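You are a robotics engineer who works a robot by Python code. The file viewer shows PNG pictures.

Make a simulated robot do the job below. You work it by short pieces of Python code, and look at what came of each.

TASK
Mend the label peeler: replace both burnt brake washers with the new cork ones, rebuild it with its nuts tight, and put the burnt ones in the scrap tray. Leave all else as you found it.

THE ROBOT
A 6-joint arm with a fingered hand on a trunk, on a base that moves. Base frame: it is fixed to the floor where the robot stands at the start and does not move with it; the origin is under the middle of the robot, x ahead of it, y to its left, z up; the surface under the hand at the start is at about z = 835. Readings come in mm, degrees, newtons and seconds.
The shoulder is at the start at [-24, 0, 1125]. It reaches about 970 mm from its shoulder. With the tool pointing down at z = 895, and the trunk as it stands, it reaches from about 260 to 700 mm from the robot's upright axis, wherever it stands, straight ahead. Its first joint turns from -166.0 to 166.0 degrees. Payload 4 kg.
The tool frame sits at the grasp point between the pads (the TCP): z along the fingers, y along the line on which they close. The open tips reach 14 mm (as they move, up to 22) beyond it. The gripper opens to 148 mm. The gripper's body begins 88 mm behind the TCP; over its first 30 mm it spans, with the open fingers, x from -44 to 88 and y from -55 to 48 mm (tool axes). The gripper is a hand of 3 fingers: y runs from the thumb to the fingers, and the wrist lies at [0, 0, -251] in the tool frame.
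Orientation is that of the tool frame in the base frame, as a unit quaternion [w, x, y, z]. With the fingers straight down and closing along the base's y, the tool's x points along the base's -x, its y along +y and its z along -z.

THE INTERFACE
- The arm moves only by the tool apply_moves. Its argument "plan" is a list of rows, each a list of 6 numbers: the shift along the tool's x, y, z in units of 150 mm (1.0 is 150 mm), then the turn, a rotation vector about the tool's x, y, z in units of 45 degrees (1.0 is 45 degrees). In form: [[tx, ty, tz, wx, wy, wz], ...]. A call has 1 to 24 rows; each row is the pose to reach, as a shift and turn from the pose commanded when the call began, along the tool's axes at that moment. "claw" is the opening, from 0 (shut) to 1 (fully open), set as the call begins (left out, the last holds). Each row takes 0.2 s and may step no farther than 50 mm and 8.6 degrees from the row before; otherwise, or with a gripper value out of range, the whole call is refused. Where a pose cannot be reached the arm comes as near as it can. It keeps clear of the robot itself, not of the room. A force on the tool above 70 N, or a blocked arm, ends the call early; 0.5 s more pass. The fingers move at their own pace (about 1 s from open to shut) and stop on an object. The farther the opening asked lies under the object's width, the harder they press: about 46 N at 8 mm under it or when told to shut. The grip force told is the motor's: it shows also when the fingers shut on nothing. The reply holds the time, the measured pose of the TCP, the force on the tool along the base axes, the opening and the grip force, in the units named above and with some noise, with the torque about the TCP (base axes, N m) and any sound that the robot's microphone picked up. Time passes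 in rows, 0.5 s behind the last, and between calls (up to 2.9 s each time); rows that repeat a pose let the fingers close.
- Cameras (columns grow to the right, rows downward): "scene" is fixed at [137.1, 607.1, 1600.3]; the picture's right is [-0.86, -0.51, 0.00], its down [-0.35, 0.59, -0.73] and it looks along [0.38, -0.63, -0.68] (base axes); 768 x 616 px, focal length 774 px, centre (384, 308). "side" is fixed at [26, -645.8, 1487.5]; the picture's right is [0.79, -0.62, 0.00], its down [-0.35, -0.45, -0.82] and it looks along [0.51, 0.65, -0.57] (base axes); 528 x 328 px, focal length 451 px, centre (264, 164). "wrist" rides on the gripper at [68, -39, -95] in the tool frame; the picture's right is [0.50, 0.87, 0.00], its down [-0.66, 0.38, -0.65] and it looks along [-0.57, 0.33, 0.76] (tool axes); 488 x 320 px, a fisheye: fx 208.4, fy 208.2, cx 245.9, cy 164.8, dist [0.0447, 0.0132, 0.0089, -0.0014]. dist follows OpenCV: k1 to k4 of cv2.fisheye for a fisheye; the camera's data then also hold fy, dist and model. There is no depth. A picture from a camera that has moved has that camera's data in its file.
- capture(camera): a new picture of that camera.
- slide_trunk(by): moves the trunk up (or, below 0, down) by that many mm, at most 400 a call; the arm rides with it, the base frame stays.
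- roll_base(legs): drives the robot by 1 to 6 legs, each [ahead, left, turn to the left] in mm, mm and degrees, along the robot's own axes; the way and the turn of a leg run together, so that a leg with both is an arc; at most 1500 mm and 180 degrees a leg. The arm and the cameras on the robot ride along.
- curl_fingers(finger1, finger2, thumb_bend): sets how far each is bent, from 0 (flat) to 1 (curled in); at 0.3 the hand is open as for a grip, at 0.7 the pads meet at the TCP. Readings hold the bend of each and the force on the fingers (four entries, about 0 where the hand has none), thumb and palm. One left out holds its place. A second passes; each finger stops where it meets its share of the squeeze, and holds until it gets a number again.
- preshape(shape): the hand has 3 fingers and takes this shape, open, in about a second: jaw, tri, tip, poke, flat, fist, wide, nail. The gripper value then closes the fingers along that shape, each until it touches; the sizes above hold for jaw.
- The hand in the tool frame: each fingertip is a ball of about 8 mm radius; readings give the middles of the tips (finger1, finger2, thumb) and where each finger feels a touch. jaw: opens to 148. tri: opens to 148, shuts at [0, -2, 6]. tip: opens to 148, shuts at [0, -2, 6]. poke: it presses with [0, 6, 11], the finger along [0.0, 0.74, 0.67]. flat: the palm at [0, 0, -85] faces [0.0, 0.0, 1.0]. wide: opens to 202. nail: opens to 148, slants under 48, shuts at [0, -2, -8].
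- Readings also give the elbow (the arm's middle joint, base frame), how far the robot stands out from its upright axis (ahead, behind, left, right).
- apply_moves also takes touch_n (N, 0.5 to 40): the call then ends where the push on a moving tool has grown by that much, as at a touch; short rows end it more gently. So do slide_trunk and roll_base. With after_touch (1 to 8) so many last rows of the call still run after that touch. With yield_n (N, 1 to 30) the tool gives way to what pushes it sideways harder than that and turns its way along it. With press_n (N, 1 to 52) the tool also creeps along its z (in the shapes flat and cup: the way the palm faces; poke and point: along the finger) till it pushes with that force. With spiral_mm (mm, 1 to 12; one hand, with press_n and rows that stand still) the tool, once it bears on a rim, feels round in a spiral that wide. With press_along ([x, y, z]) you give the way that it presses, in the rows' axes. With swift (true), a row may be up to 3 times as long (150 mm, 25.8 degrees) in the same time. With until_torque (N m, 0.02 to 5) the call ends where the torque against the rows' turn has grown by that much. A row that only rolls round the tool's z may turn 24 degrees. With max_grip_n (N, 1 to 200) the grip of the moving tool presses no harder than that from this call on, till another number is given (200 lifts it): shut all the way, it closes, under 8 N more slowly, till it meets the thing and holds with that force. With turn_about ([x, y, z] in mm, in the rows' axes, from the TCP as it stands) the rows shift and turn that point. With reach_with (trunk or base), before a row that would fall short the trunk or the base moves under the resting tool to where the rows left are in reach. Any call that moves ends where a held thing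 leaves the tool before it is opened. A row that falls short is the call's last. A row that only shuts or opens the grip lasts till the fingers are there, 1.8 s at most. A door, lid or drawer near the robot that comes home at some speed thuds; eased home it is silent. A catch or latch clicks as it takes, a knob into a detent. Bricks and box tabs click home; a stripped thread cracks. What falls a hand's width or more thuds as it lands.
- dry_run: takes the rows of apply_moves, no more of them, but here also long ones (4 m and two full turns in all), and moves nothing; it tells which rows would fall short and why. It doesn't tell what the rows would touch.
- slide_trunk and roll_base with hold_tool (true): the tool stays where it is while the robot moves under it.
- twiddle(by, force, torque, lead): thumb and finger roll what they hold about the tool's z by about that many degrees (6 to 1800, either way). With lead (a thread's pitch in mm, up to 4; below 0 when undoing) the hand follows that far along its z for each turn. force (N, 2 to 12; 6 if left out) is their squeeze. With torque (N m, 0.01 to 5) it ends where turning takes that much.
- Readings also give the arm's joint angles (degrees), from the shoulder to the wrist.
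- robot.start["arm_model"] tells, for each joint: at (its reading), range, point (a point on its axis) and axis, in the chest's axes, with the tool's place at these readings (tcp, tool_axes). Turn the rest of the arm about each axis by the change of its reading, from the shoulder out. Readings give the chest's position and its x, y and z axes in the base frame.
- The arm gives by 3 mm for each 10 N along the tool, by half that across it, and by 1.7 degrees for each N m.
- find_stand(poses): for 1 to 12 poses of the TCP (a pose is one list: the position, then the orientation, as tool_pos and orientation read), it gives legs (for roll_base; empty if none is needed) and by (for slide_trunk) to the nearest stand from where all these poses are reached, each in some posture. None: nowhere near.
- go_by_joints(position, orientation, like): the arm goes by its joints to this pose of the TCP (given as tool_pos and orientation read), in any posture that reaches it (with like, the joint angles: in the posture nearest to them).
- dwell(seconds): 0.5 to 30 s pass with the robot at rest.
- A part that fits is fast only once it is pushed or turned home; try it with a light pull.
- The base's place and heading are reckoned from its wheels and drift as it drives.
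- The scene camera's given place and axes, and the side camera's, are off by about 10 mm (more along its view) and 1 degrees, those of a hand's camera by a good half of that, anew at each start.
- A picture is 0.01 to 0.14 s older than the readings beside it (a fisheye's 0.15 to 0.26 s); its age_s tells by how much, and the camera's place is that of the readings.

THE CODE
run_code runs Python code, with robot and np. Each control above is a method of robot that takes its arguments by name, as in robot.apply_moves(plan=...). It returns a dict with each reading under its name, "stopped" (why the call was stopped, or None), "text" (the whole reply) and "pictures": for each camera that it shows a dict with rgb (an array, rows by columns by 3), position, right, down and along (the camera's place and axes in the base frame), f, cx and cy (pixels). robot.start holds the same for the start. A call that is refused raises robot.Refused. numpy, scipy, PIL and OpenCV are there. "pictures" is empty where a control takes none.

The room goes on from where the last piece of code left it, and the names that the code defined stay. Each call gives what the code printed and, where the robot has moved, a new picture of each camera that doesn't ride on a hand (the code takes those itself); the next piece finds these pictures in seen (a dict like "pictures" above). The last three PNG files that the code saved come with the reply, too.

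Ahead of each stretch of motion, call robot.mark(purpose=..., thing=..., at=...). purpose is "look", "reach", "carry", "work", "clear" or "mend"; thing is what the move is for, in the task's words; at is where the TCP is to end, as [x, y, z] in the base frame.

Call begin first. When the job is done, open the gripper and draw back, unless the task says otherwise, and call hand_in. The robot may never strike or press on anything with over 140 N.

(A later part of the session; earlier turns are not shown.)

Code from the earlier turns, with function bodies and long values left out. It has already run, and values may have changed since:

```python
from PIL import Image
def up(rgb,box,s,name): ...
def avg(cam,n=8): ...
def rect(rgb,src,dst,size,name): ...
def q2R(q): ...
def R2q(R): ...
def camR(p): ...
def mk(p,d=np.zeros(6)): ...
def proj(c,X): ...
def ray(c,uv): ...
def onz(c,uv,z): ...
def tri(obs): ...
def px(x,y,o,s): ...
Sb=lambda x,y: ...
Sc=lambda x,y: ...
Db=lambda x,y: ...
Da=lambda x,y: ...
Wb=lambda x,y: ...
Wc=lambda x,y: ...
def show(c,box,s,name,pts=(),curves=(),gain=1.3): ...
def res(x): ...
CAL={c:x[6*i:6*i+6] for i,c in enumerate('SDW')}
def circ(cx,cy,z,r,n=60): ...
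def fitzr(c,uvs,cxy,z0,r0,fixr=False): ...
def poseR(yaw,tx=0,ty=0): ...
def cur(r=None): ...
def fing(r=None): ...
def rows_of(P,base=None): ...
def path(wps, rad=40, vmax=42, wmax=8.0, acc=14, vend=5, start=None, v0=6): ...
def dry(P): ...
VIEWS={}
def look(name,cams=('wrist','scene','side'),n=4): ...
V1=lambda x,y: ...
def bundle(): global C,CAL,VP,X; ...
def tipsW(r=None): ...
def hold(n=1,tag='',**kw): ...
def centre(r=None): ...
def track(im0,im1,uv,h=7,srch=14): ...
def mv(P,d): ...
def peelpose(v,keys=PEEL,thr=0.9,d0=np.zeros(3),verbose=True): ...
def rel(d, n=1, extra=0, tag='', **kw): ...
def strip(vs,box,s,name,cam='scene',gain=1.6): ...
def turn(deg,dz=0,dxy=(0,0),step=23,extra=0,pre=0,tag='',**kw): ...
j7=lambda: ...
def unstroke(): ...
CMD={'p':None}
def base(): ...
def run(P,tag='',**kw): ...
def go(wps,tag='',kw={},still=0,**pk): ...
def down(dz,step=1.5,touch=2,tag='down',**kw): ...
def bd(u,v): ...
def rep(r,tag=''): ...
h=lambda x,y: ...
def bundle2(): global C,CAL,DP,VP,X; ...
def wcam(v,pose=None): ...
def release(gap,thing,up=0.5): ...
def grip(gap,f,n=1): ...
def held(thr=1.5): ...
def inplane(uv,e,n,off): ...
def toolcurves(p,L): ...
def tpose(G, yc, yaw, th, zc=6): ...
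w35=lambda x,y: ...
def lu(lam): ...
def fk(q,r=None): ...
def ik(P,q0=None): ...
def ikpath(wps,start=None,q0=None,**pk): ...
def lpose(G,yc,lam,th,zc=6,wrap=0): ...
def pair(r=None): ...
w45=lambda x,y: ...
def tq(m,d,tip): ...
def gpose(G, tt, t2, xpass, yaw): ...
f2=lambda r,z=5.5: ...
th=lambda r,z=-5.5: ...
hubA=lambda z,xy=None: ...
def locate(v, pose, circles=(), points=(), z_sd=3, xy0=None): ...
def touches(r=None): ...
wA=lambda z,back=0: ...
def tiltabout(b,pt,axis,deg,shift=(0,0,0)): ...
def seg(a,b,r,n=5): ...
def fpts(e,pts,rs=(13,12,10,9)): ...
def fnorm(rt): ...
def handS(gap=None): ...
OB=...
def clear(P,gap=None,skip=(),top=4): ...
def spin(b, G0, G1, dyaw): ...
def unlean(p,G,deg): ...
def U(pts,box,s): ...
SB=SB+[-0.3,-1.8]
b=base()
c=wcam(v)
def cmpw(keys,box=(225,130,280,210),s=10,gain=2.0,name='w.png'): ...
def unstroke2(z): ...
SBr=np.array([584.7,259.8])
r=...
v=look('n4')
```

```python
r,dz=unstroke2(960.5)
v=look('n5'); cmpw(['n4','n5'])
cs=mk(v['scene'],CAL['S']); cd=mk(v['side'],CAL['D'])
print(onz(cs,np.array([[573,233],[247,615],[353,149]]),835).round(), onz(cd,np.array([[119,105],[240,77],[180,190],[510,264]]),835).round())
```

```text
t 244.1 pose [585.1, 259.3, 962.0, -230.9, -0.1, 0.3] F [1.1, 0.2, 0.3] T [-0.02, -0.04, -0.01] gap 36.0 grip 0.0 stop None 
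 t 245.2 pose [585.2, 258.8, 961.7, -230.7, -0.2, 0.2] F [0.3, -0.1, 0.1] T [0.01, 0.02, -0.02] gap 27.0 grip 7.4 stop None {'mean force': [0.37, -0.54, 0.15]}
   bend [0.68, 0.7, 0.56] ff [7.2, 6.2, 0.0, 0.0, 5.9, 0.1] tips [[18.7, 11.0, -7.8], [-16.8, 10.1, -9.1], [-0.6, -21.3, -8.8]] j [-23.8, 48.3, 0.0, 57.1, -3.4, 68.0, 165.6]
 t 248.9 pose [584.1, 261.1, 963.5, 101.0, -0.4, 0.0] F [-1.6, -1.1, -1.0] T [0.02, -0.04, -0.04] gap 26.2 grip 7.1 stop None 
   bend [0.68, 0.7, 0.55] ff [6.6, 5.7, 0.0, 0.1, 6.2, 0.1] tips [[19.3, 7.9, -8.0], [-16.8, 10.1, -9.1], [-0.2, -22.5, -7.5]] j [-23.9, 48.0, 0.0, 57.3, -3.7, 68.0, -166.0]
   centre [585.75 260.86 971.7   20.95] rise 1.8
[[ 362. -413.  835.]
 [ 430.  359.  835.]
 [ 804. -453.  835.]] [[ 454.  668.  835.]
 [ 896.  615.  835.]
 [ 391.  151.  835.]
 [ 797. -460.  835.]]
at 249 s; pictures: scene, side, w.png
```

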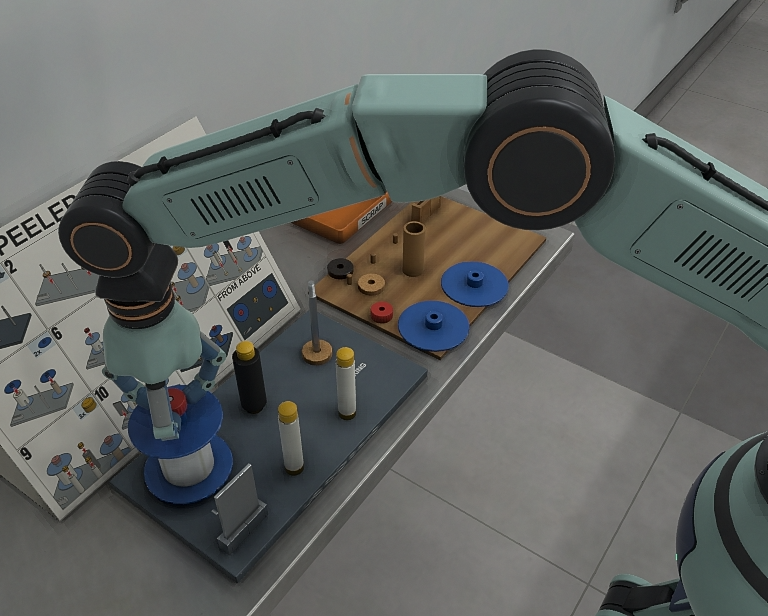

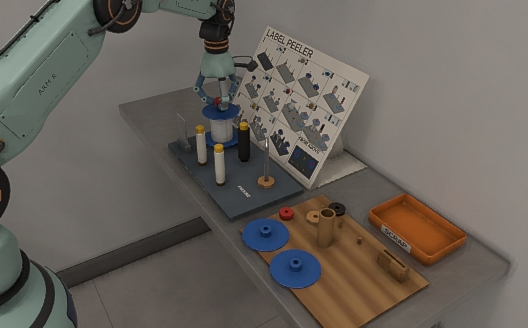

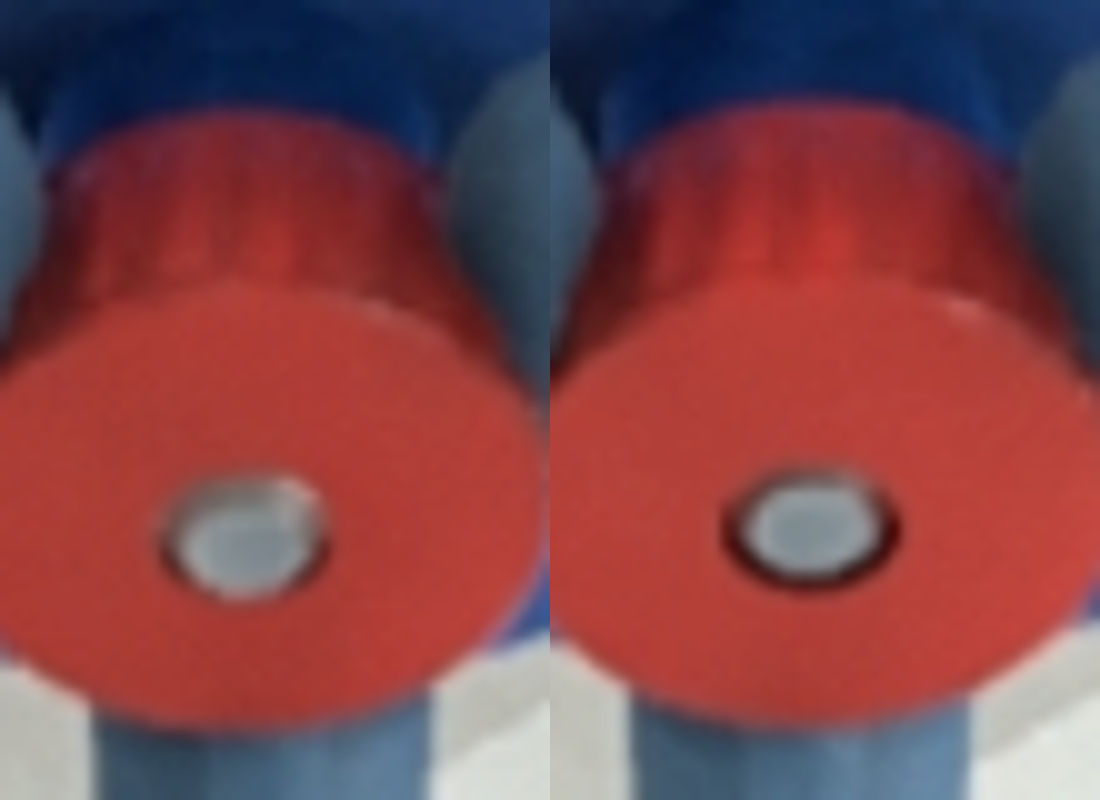

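```python
p=cur(); turn(j7()-166,dz=961.6-p[2],claw=36/148,pre=1)
r=hold(1,claw=15/148,max_grip_n=10); z0=r['tool_pos'][2]; fing()
r=turn(171,press_n=1.5,press_along=[0,0,-1]); fing(); print('rise',r['tool_pos'][2]-z0)
if r['tool_pos'][2]-z0<3.5:
    r=turn(161,press_n=1.5,press_along=[0,0,-1]); fing(); print('rise',r['tool_pos'][2]-z0)
CMD['p']=None
v=look('n6'); cmpw(['n5','n6'])
```

```text
t 253.4 pose [583.1, 261.0, 959.7, -230.8, -0.4, 0.0] F [0.4, 0.5, 0.4] T [0.02, -0.02, 0.03] gap 35.9 grip 0.1 stop None 
 t 254.3 pose [584.0, 260.7, 961.7, -230.8, -0.3, 0.1] F [0.2, -0.1, 0.7] T [-0.02, 0.03, 0.03] gap 26.8 grip 6.9 stop None {'mean force': [0.5, -0.38, 0.74]}
   bend [0.67, 0.7, 0.56] ff [5.2, 2.6, 0.0, 0.1, 3.5, 0.0] tips [[19.1, 10.6, -7.1], [-16.5, 9.3, -7.7], [0.8, -22.0, -7.5]] j [-23.9, 48.1, 0.0, 57.3, -3.6, 67.9, 166.0]
 t 256.6 pose [585.5, 259.6, 962.5, -59.7, -0.3, -0.1] F [5.0, -2.3, -0.5] T [0.04, -0.01, -0.02] gap 25.1 grip 9.0 stop None 
   bend [0.69, 0.69, 0.56] ff [9.1, 9.3, 0.0, 0.1, 7.4, 0.0] tips [[17.5, 12.3, -8.0], [-18.3, 10.1, -8.7], [-0.1, -21.6, -8.8]] j [-23.8, 48.0, 0.0, 57.2, -3.6, 67.9, -5.4]
rise 0.7999999999999545
 t 258.7 pose [583.5, 261.7, 966.4, 101.1, -0.3, 0.1] F [1.0, 0.6, 1.5] T [-0.01, 0.03, -0.03] gap 25.6 grip 6.6 stop None 
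   bend [0.68, 0.7, 0.56] ff [10.9, 7.5, 0.0, 0.0, 8.9, 0.0] tips [[18.1, 9.9, -8.5], [-15.5, 9.9, -9.4], [0.2, -20.4, -8.6]] j [-23.9, 47.9, 0.0, 56.8, -3.5, 68.6, -166.1]
rise 4.699999999999932
at 259 s; pictures: scene, side, w.png
```

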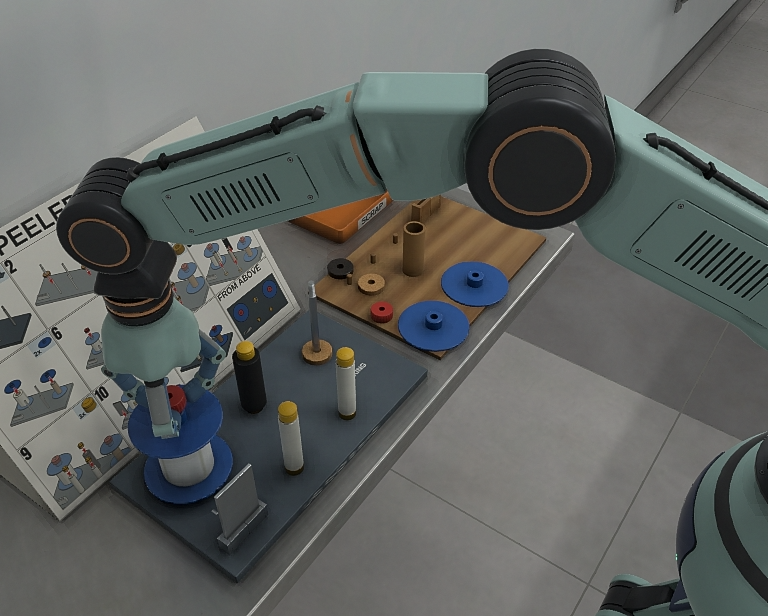

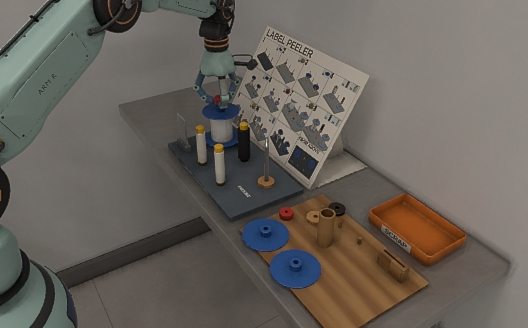

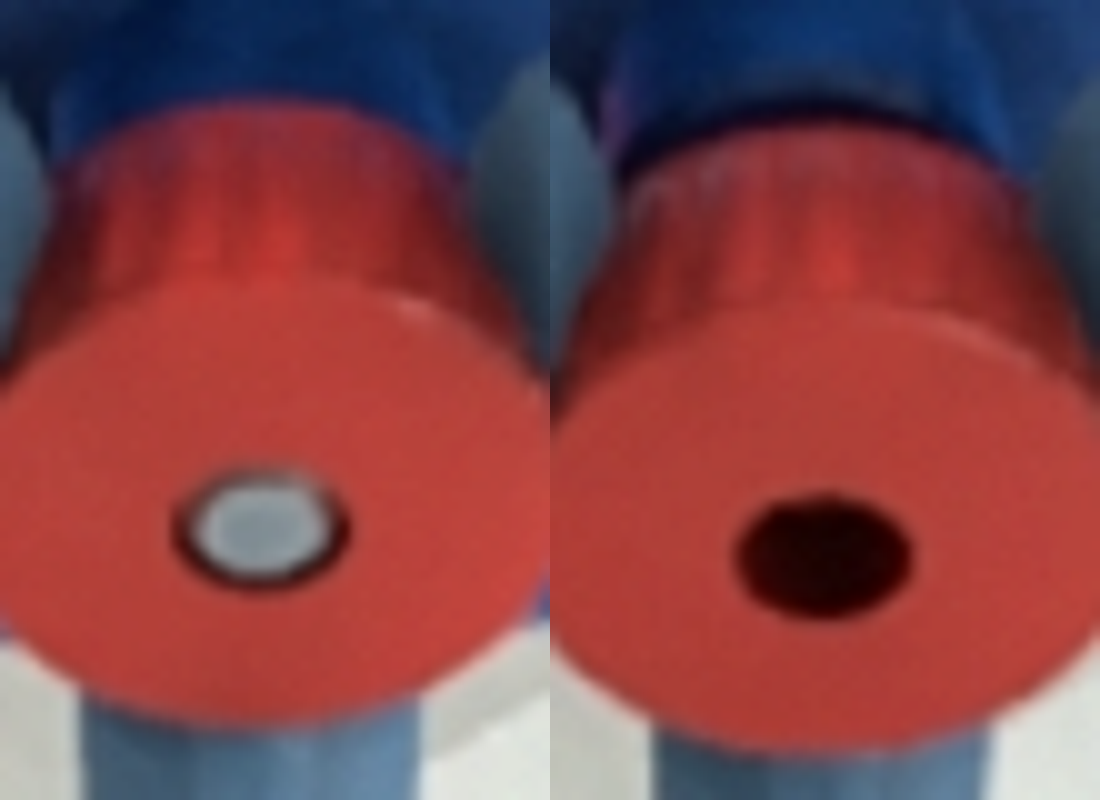

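```python
SB=np.array([584.6,260.3]); OB.pop('nutB'); OB['spB']=(*SB,5,979); OB['reelB']=(*SB,50,947); OB['hubB']=(*SB,12,960)
for i,t in enumerate(np.linspace(0,1,12)): OB['plate%d'%i]=(458+194*t-1,337-21*t-12,12,850)
NB=np.array([575.,378]); b=base(); robot.mark(purpose='carry',thing='red nut',at=[*[float(x) for x in NB],837.0])
r=run([np.r_[b[:2],b[2]+z,b[3],0,0] for z in (3,8,14,20)],'lift',touch_n=5); fing()
if not r['stopped'] and held():
    b=base(); W=[np.r_[b[:2]+[0,10],1005,b[3]-20,0,0],np.r_[NB,985,-45,0,0],np.r_[NB,900,-60,0,0],np.r_[NB,848,-60,0,0]]; pk=dict(rad=[20,45,30],vmax=38,wmax=17,acc=12,vend=6)
    P=path(W,start=b,**pk); print(len(P),clear(P,gap=26,top=4)); Q=ikpath(W,**pk); print(Q[:,-1].max(),Q.min(0).round(),Q.max(0).round())
```

```text
lift t 260.0 pose [582.7, 259.7, 987.5, 101.0, -0.1, -0.3] F [0.4, 1.0, -0.9] T [0.04, 0.0, -0.02] gap 25.6 grip 6.7 stop None 
   bend [0.68, 0.7, 0.56] ff [8.0, 6.2, 0.1, 0.0, 5.7, 0.0] tips [[18.1, 10.5, -8.2], [-17.5, 10.0, -8.8], [0.3, -21.9, -8.1]] j [-23.9, 45.9, 0.0, 57.1, -3.4, 69.8, -166.1]
15 [('spB', (5.2, 14)), ('hubB', (16.6, 14)), ('reelB', (20.8, 61)), ('plate5', (26.7, 39))]
8.483311830786988e-10 [ -33.   47.    0.   31.   -4.   70. -161.    0.] [-24.  69.   0.  55.  -3.  81.   3.   0.]
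at 260 s; pictures: scene, side
```

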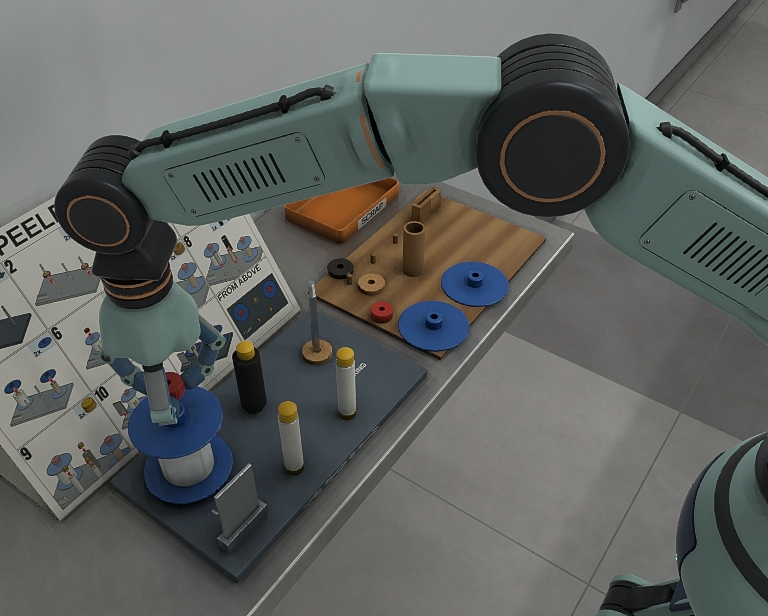

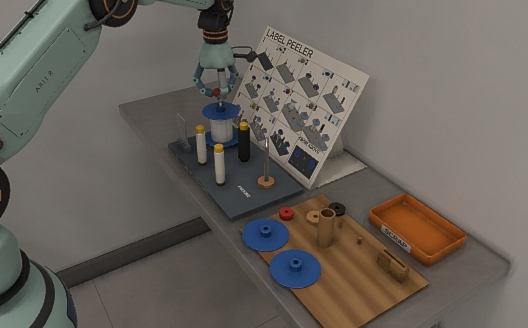

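```python
r=go(W,'carry',kw=dict(swift=True),**pk)
if not r['stopped']:
    r=down(14,step=2.0,touch=2.5); fing(); touches()
    v=look('n7'); c=wcam(v); show(c,(60,20,440,320),3,'w.png',gain=1.3)
```

```text
carry n=15 t 263.3 pose [576.1, 378.1, 848.2, -59.9, 0.3, -0.2] F [0.0, 0.6, -1.1] T [0.02, 0.02, 0.01] gap 25.5 grip 7.0 stop None 
down t 265.0 pose [574.5, 378.1, 835.2, -59.9, 0.3, -0.2] F [0.4, 0.0, -0.2] T [-0.03, 0.02, 0.0] gap 25.5 grip 6.7 stop None 
   bend [0.69, 0.69, 0.56] ff [7.7, 6.3, 0.0, 0.0, 6.0, 0.0] tips [[18.5, 10.7, -9.3], [-16.9, 10.6, -7.8], [-0.2, -21.6, -7.6]] j [-32.2, 69.7, 0.0, 35.6, -4.2, 68.0, 3.4]
    f1 touch world [576.1 394.2 843.1] rel tip [ 1.7 -5.3 -1.5]
    f2 touch world [586.5 371.1 843. ] rel tip [-5.6  2.3 -0. ]
    th touch world [561.7 371.  842.9] rel tip [5.8 3.9 0.2]
at 265 s; pictures: scene, side, w.png
```

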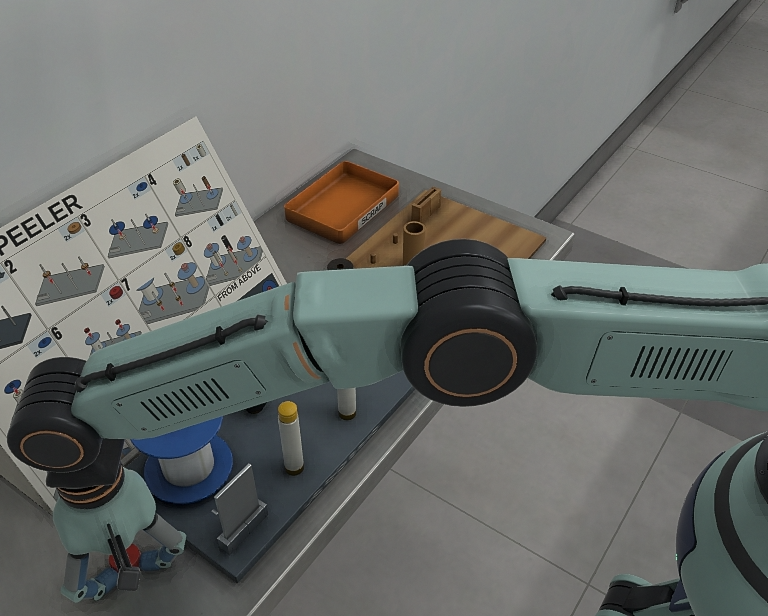

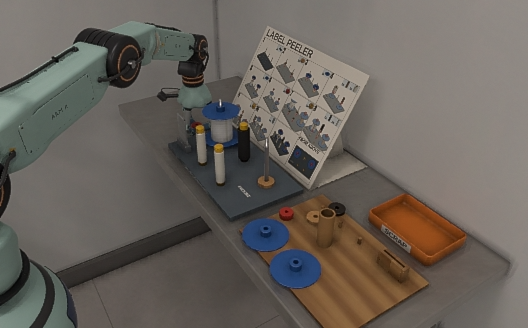

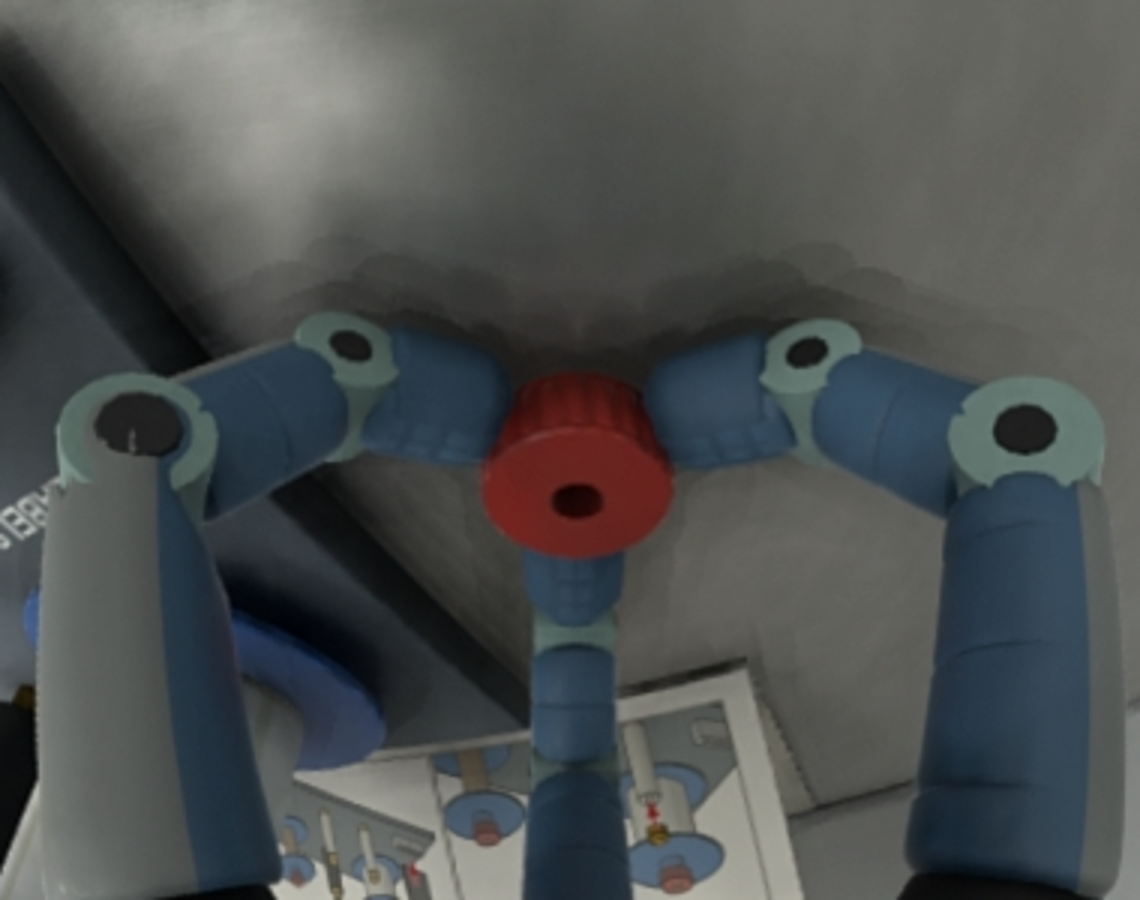

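```python
r=down(6,step=1.2,touch=2.2); fing(); touches(); pN=cur()
if r['stopped'] or r['contact_force'][2]>1.5:
    NB=centre()[:2]; print('nut at',NB,pN)
    r=release(36,'red nut',up=1.0)
    b=base(); robot.mark(purpose='reach',thing='upper flange',at=[*[float(x) for x in SB],945.0])
    W=[np.r_[b[:2],1005,-60,0,0],np.r_[SB+[0,8],1005,-60,0,0],np.r_[SB,986,-60,0,0]]; pk=dict(rad=[40,18],vmax=40,acc=12,vend=4)
    P=path(W,start=b,**pk); print(len(P),clear(P,gap=36,top=4))
    r=go(W,'reach',kw=dict(claw=33/148),**pk); fing()
    v=look('f0'); c=wcam(v,base()); show(c,(170,70,340,240),6,'w.png',curves=[circ(*SB,957,12),circ(*SB,976.5,4,16),circ(*SB,944,50,90)],gain=1.4)
```

```text
down t 265.9 pose [574.4, 378.1, 835.0, -59.9, 0.3, -0.2] F [0.0, 0.3, 0.5] T [0.0, -0.01, -0.03] gap 25.4 grip 8.3 stop stopped in row 2: the force on the tool changed by as much as was asked; the commanded pose now lies on the row's line, as far along as the tool got {'stopped in row 2': "the force on the tool changed by as much as was asked; the commanded pose now lies on the row's line, as far along as the tool got"}
   bend [0.68, 0.69, 0.56] ff [8.1, 6.5, 0.0, 0.1, 6.9, 0.0] tips [[18.1, 10.8, -8.2], [-16.9, 10.6, -7.8], [-0.2, -21.6, -7.6]] j [-32.2, 69.7, 0.0, 35.6, -4.2, 68.0, 3.4]
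    f1 touch world [575.8 393.8 843.7] rel tip [ 1.1 -5.4  0.4]
    f2 touch world [587.  371.7 842.6] rel tip [-5.1  3.  -0.2]
    th touch world [559.7 369.8 842.8] rel tip [3.9 2.7 0.3]
nut at [573.42 378.27] [574.4        378.1        835.         -59.90216528   0.29801881
  -0.17172215]
open t 266.6 pose [575.3, 378.3, 836.9, -59.9, 0.4, -0.2] F [0.7, -0.1, -0.1] T [-0.01, 0.0, -0.01] gap 30.2 grip 0.1 stop None 
11 [('spB', (12.0, 29)), ('hubB', (15.4, 29)), ('reelB', (20.3, 61)), ('plate5', (24.3, 39))]
reach n=11 t 269.3 pose [585.4, 260.1, 986.9, -60.4, 0.0, 0.3] F [0.6, -0.3, -0.1] T [0.01, -0.01, 0.02] gap 33.5 grip 0.1 stop None 
   bend [0.66, 0.66, 0.54] ff [0.0, 0.0, 0.0, 0.1, 0.0, 0.0] tips [[21.2, 12.0, -7.4], [-21.9, 13.2, -8.4], [0.9, -25.1, -8.7]] j [-23.7, 46.8, 0.0, 55.6, -3.1, 70.8, -5.0]
at 269 s; pictures: scene, side, w.png
```

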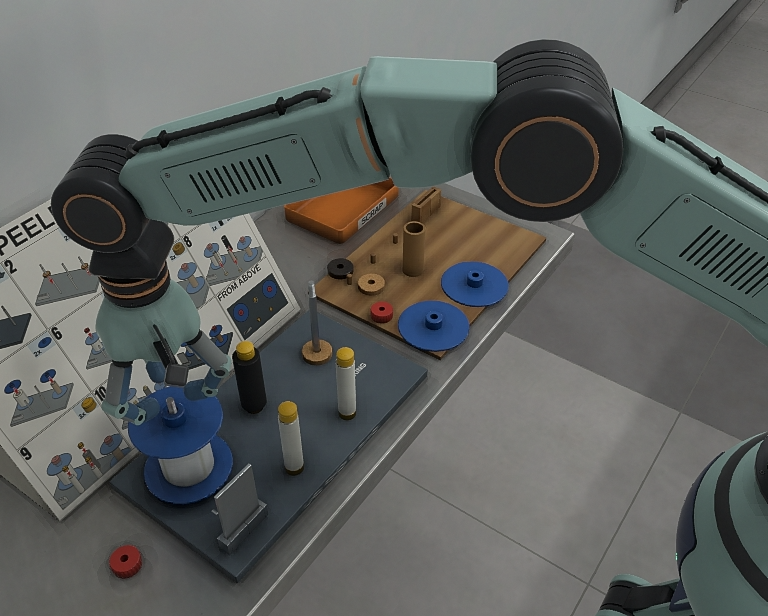

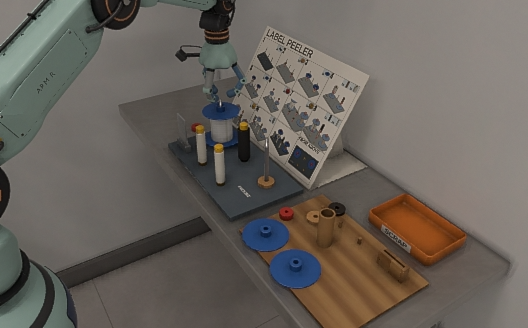

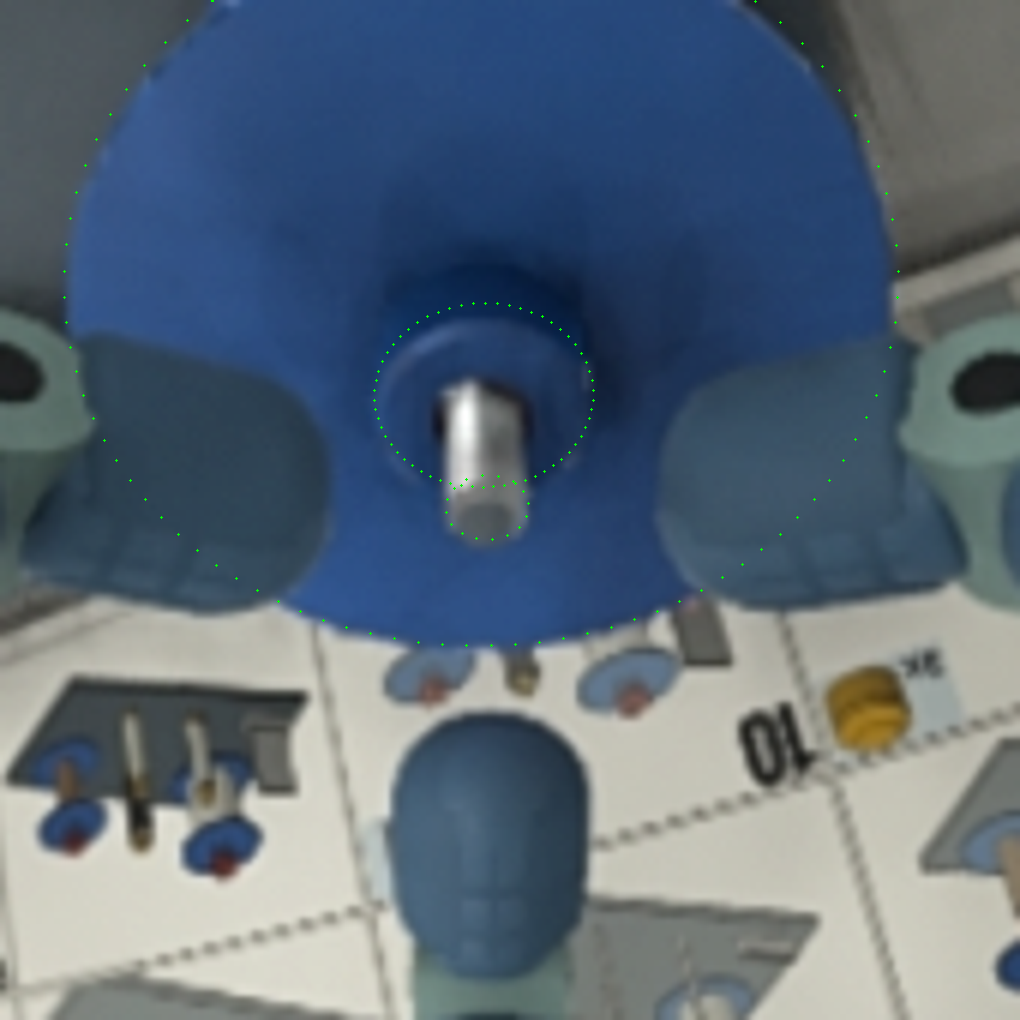

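```python
OB['nutB']=(*NB,16,852); b=base()
r=run([np.r_[SB,z,b[3:]] for z in (978,966,956,950)],'down')
r=run([np.r_[SB,z,b[3:]] for z in (947.8,946.3,945,943.8,942.6)],'touch',touch_n=2); fing(); touches()
b=base(); r=run([b+[0,0,0.6,0,0,0]],'grip',claw=9/148,max_grip_n=9); fing(); touches(); print(centre())
v=look('f1'); c=wcam(v); show(c,(170,90,340,260),6,'w.png',curves=[circ(*SB,957,12),circ(*SB,976.5,4,16)],gain=1.4)
```

```text
down t 270.3 pose [587.2, 259.8, 951.3, -60.4, -0.1, 0.3] F [-0.6, -0.8, -0.7] T [-0.03, 0.0, 0.01] gap 33.5 grip 0.1 stop None 
touch t 272.0 pose [585.7, 260.7, 945.6, -60.4, -0.0, 0.2] F [-0.1, 0.1, 1.7] T [0.01, -0.01, -0.01] gap 33.5 grip 0.1 stop stopped in row 5: the force on the tool changed by as much as was asked; the commanded pose now lies on the row's line, as far along as the tool got {'stopped in row 5': "the force on the tool changed by as much as was asked; the commanded pose now lies on the row's line, as far along as the tool got"}
   bend [0.66, 0.66, 0.54] ff [0.3, 0.1, 0.0, 0.0, 0.0, 0.0] tips [[21.2, 12.0, -7.4], [-21.9, 13.2, -8.4], [0.3, -24.5, -8.0]] j [-23.6, 49.4, 0.0, 57.5, -3.2, 66.4, -5.0]
    f1 touch world [588.2 280.6 945.7] rel tip [ 2.5 -4.4 -7.3]
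grip t 273.1 pose [585.2, 260.8, 945.9, -60.4, -0.0, 0.2] F [-0.6, 0.2, 0.0] T [-0.03, 0.03, 0.02] gap 20.6 grip 8.7 stop None 
   bend [0.71, 0.71, 0.58] ff [5.7, 6.3, 0.0, 0.1, 5.5, 0.0] tips [[14.9, 7.6, -9.0], [-15.2, 9.7, -9.0], [0.1, -17.0, -9.3]] j [-23.7, 49.3, 0.0, 57.6, -3.2, 66.3, -4.9]
    f1 touch world [587.5 271.4 954.6] rel tip [ 3.  -6.1 -0.3]
    f2 touch world [595.8 254.4 954.6] rel tip [-5.4  2.  -0.3]
    th touch world [575.7 253.2 953.8] rel tip [ 5.3  0.7 -1.4]
[585.81 260.29 955.    17.27]
at 273 s; pictures: scene, side, w.png
```

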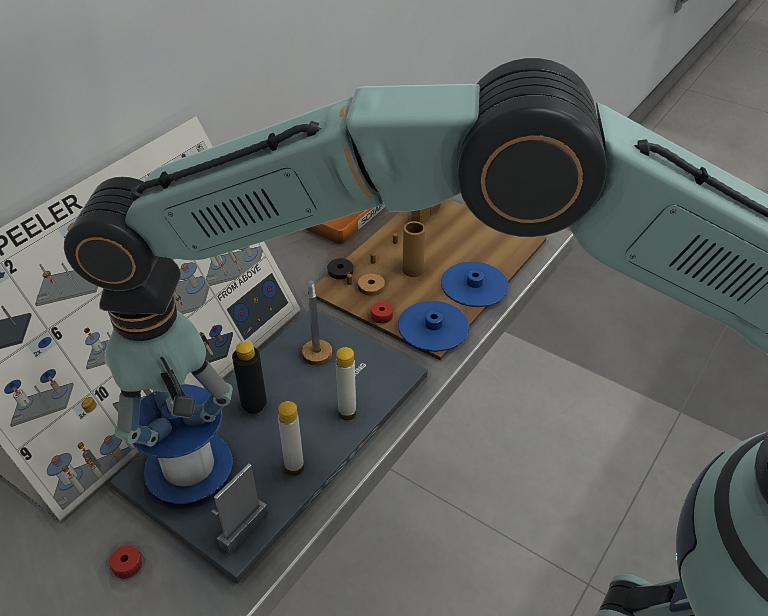

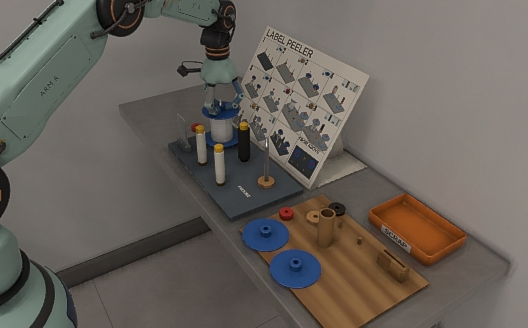

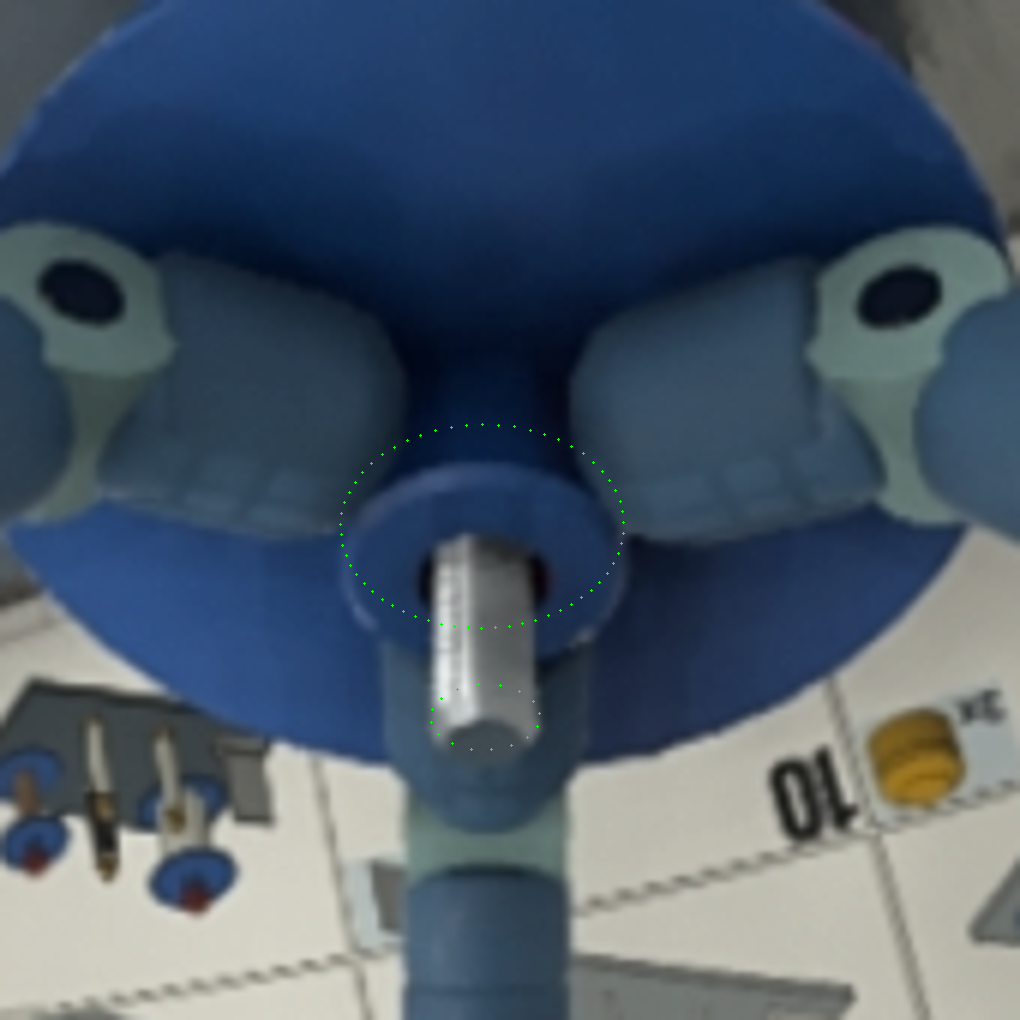

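```python
FB1=np.array([456.,-320]); b=base(); robot.mark(purpose='carry',thing='upper flange',at=[*[float(x) for x in FB1],847.0])
r=run([b+[0,0,z,0,0,0] for z in (2.5,7,14,22,31,40)],'lift',touch_n=6); fing()
if not r['stopped'] and held():
    b=base(); W=[np.r_[b[:2],1015,-60,0,0],np.r_[535,0,1015,-70,0,0],np.r_[FB1+[8,30],965,-80,0,0],np.r_[FB1,900,-80,0,0],np.r_[FB1,855,-80,0,0]]; pk=dict(rad=[22,80,60,20],vmax=44,acc=12,vend=6)
    P=path(W,start=b,**pk); print(len(P),clear(P[1:],gap=20,top=4)); Q=ikpath(W,**pk); print(Q[:,-1].max(),Q.min(0).round(),Q.max(0).round()); print(P[:,:3].round().tolist())
    r=go(W,'carry',**pk)
    if not r['stopped']:
        r=down(11,step=1.8,touch=2.2); fing()
        v=look('f2'); show(wcam(v),(60,20,440,320),3,'w.png',gain=1.2)
```

```text
lift t 275.2 pose [584.4, 261.3, 986.3, -60.4, -0.0, 0.2] F [0.5, -1.0, 0.4] T [-0.03, -0.03, 0.01] gap 20.2 grip 9.3 stop None 
   bend [0.71, 0.71, 0.58] ff [5.3, 7.2, 0.0, 0.1, 6.5, 0.0] tips [[13.6, 7.9, -9.1], [-15.6, 7.9, -8.4], [0.1, -17.0, -9.3]] j [-23.8, 47.1, 0.0, 55.2, -3.1, 71.0, -5.0]
20 [('spB', (20.1, 14)), ('spA', (20.4, 29)), ('FA2', (30.4, 9)), ('hubB', (39.1, 14))]
1.5330670066759922e-10 [-24.  26.   0.  54.  -3.  43. -48.   0.] [34. 47.  0. 91.  6. 73. -5.  0.]
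[[586.0, 260.0, 998.0], [583.0, 247.0, 1014.0], [576.0, 213.0, 1015.0], [568.0, 171.0, 1015.0], [560.0, 129.0, 1015.0], [552.0, 87.0, 1015.0], [544.0, 45.0, 1014.0], [535.0, 3.0, 1012.0], [525.0, -39.0, 1008.0], [515.0, -80.0, 1001.0], [505.0, -121.0, 994.0], [495.0, -162.0, 987.0], [485.0, -203.0, 980.0], [475.0, -244.0, 973.0], [466.0, -282.0, 957.0], [460.0, -306.0, 931.0], [457.0, -317.0, 903.0], [456.0, -320.0, 880.0], [456.0, -320.0, 864.0], [456.0, -320.0, 855.0]]
carry n=20 t 279.6 pose [460.0, -321.5, 855.5, -80.0, -0.2, -0.3] F [-0.5, 0.4, -0.4] T [0.02, 0.0, 0.04] gap 19.9 grip 9.8 stop None 
down t 281.3 pose [457.4, -322.2, 845.1, -80.0, -0.4, -0.3] F [0.5, 0.0, -0.2] T [0.01, 0.04, 0.0] gap 19.9 grip 9.2 stop None 
   bend [0.71, 0.71, 0.58] ff [5.2, 6.4, 0.1, 0.0, 6.9, 0.1] tips [[15.3, 7.5, -9.1], [-15.6, 7.9, -8.4], [0.1, -17.0, -9.3]] j [33.7, 45.5, 0.0, 85.9, 6.3, 42.0, -48.1]
at 281 s; pictures: scene, side, w.png
```

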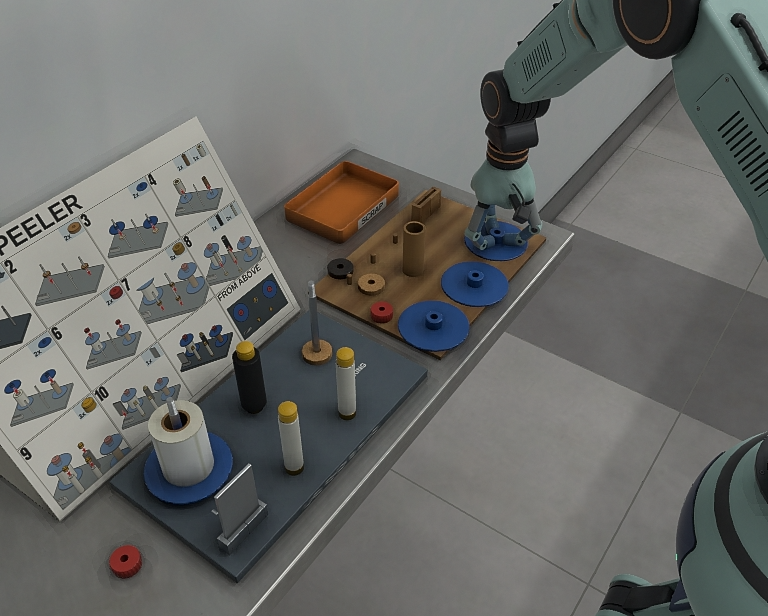

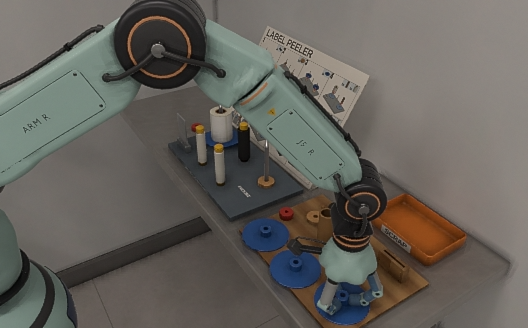

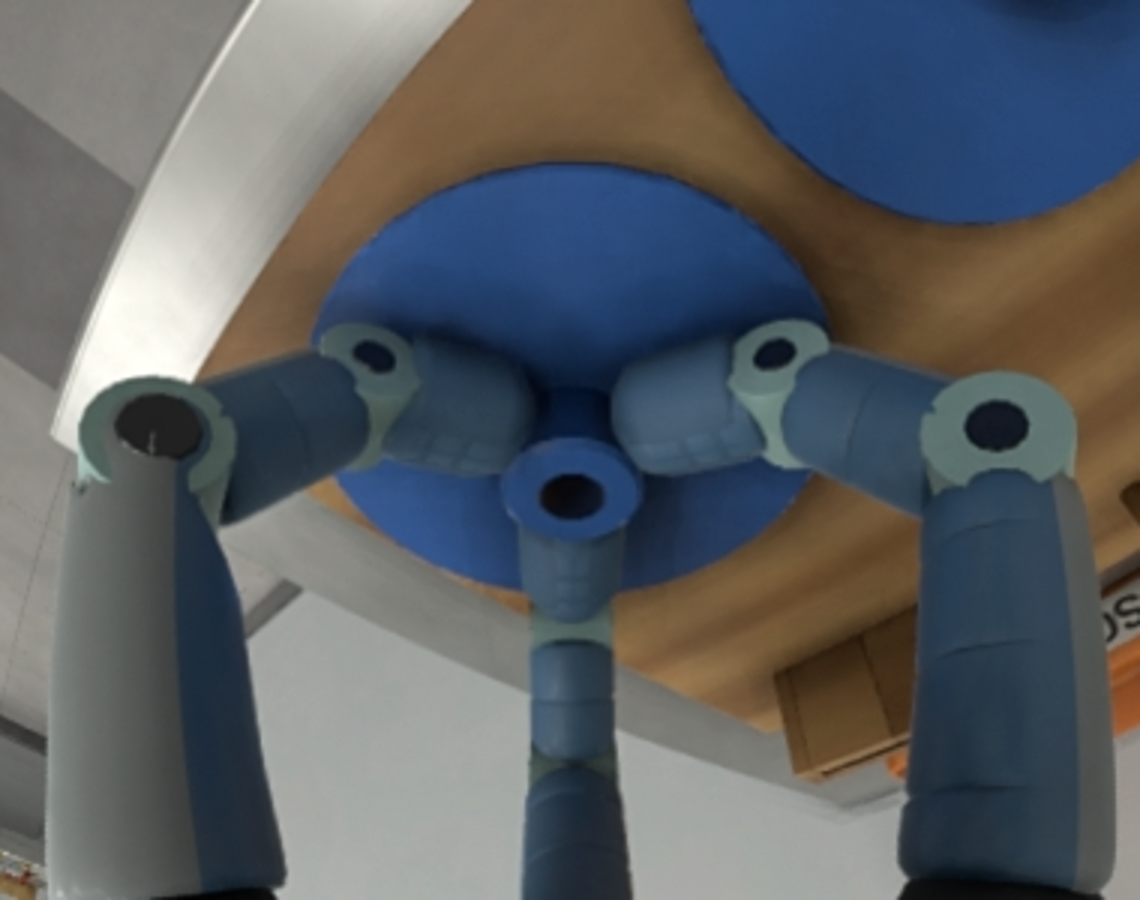

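```python
r=down(4,step=1.0,touch=2.0); FB1=centre()[:2]; print('FB1',FB1,cur())
OB['FB1']=(*FB1,50,847); OB['FB1h']=(*FB1,12,861); OB.pop('hubB'); OB['reelB']=(*SB,30,942); OB['flB']=(*SB,50,865)
r=release(32,'upper flange',up=1.0)
b=base(); robot.mark(purpose='reach',thing='label roll',at=[*[float(x) for x in SB],930.0])
r=run([b+[0,0,z,0,0,0] for z in (6,18)],'up') if False else None
W=[np.r_[b[:2],945,-80,0,0],np.r_[535,-30,1025,-100,0,0],np.r_[SB+[-3,-15],1022,-120,0,0],np.r_[SB,995,-120,0,0]]; pk=dict(rad=[55,90,25],vmax=46,acc=13,vend=4)
P=path(W,start=b,**pk); print(len(P),clear(P[2:],gap=72,top=4),clear(P[2:],gap=32,top=4)); print(P[:3,:3].round())
r=run(P[:3],'up') if False else None
r=go(W,'reach',**pk); fing()
v=look('r0'); c=wcam(v,base()); show(c,(170,70,340,240),6,'w.png',curves=[circ(*SB,941,29),circ(*SB,941,12.6),circ(*SB,977,4,16)],gain=1.2)
show(mk(v['scene'],CAL['S']),(120,370,250,520),6,'s.png',curves=[circ(*SB,939,29),circ(*SB,862,29)],gain=1.2)
```

```text
down t 282.3 pose [458.0, -320.3, 844.5, -80.0, -0.2, -0.3] F [0.4, 0.3, 0.3] T [0.02, -0.01, -0.04] gap 20.5 grip 8.5 stop stopped in row 3: the force on the tool changed by as much as was asked; the commanded pose now lies on the row's line, as far along as the tool got {'stopped in row 3': "the force on the tool changed by as much as was asked; the commanded pose now lies on the row's line, as far along as the tool got"}
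FB1 [ 458.   -320.93] [ 458.         -320.3         844.5         -80.02191544   -0.22100115
   -0.26327664]
open t 283.5 pose [458.1, -320.3, 844.7, -80.0, -0.4, -0.3] F [-0.2, 0.2, 0.2] T [0.04, 0.01, -0.02] gap 29.7 grip 0.0 stop None 
20 [('spA', (27.6, 14)), ('spB', (31.2, 14)), ('core', (38.5, 14)), ('reelB', (40.0, 14))] [('spB', (12.5, 14)), ('spA', (30.4, 14)), ('reelB', (38.0, 14)), ('FB1h', (40.2, 29))]
[[ 458. -320.  857.]
 [ 458. -320.  880.]
 [ 459. -317.  915.]]
reach n=20 t 287.9 pose [583.0, 260.5, 995.2, -119.6, 0.1, 0.3] F [0.1, -0.3, 0.5] T [0.02, 0.03, -0.02] gap 31.4 grip 0.0 stop None 
   bend [0.66, 0.66, 0.55] ff [0.0, 0.1, 0.0, 0.1, 0.1, 0.0] tips [[19.5, 12.0, -7.3], [-20.7, 12.0, -8.7], [-0.1, -23.2, -7.9]] j [-23.8, 46.2, 0.0, 55.3, -3.1, 71.9, 54.2]
at 288 s; pictures: scene, side, w.png, s.png
```

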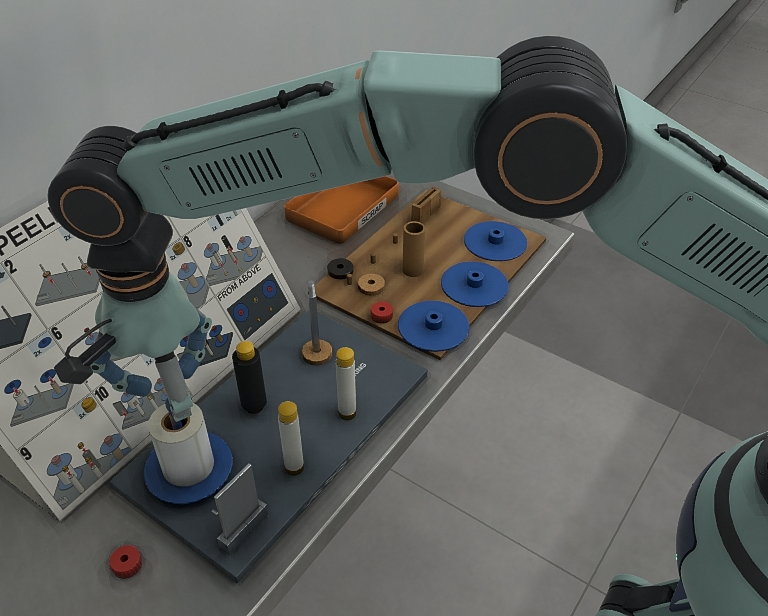

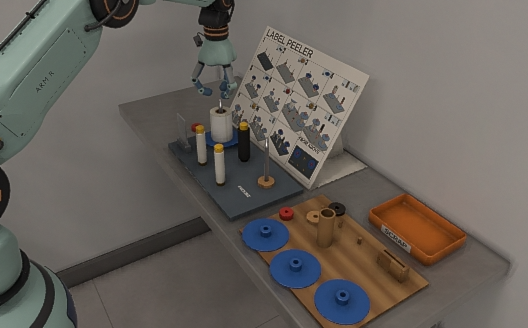

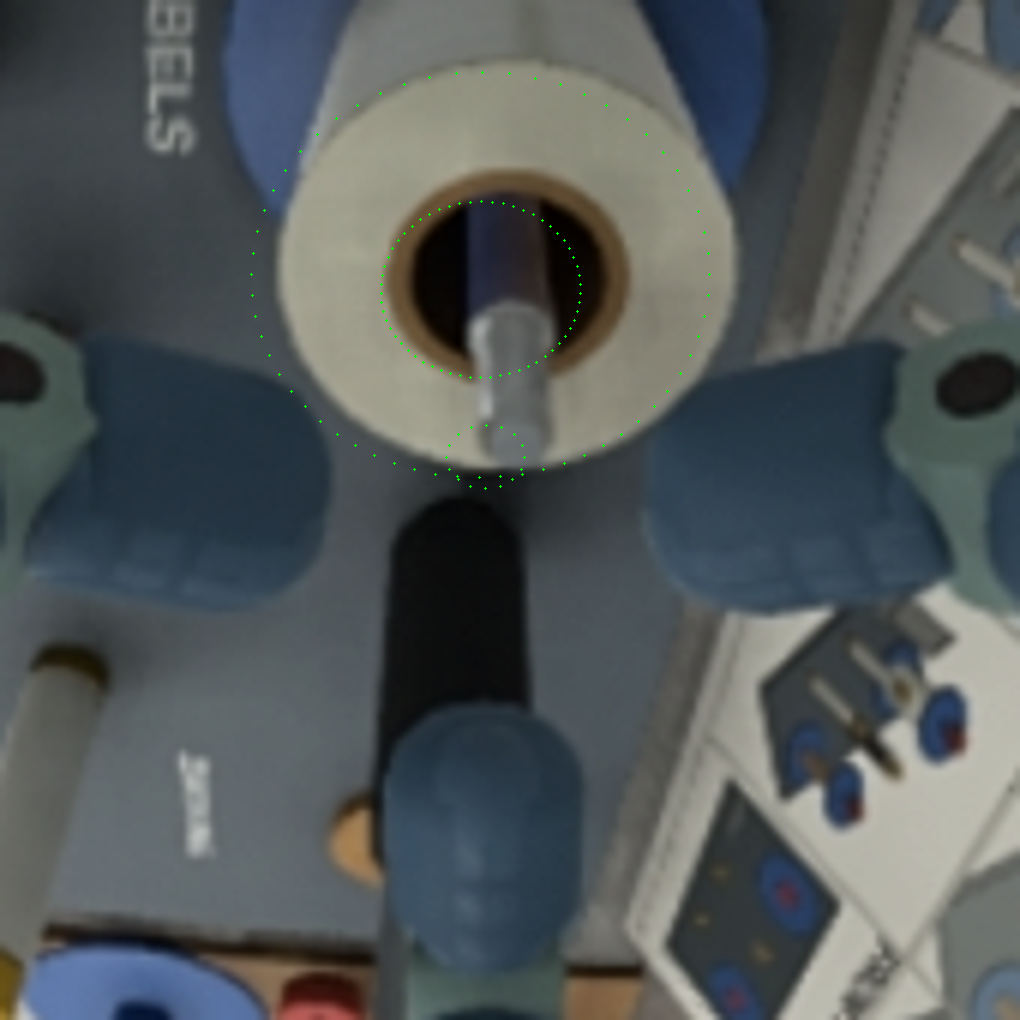

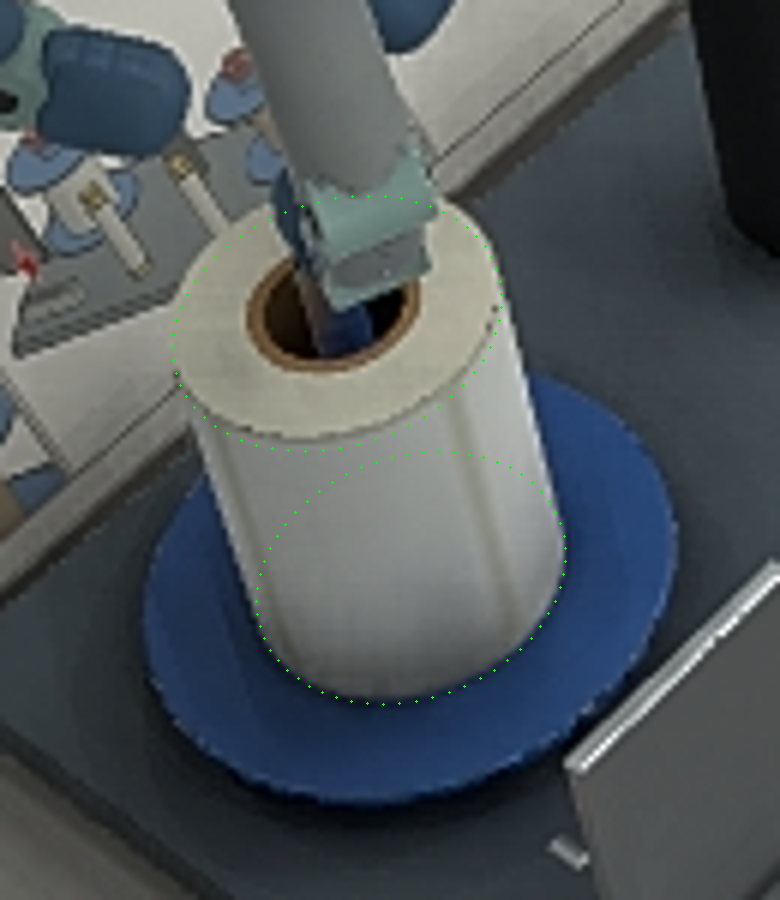

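```python
b=base(); T=SB+[2.0,0.5]
r=run([np.r_[b[:2]+(T-b[:2])*min(1,(i+1)/3),z,b[3:]] for i,z in enumerate((992,986,977,966,955,945,937,932,930))],'down',claw=76/148,max_grip_n=30); fing()
v=look('r1'); c=wcam(v,base()); show(c,(140,60,370,290),4.5,'w0.png',curves=[circ(*T,941,29),circ(*T,977,4,16)],gain=1.2)
```

```text
down t 290.0 pose [584.2, 261.1, 931.2, -119.6, 0.1, 0.3] F [0.0, -0.2, -0.2] T [0.02, 0.01, -0.04] gap 75.8 grip 0.2 stop None 
   bend [0.5, 0.49, 0.5] ff [0.0, 0.0, 0.0, 0.0, 0.0, 0.0] tips [[40.4, 22.9, 6.2], [-40.0, 23.2, 5.6], [-0.2, -46.2, 6.8]] j [-23.6, 50.3, 0.0, 58.2, -3.2, 64.9, 54.3]
at 290 s; pictures: scene, side, w0.png
```

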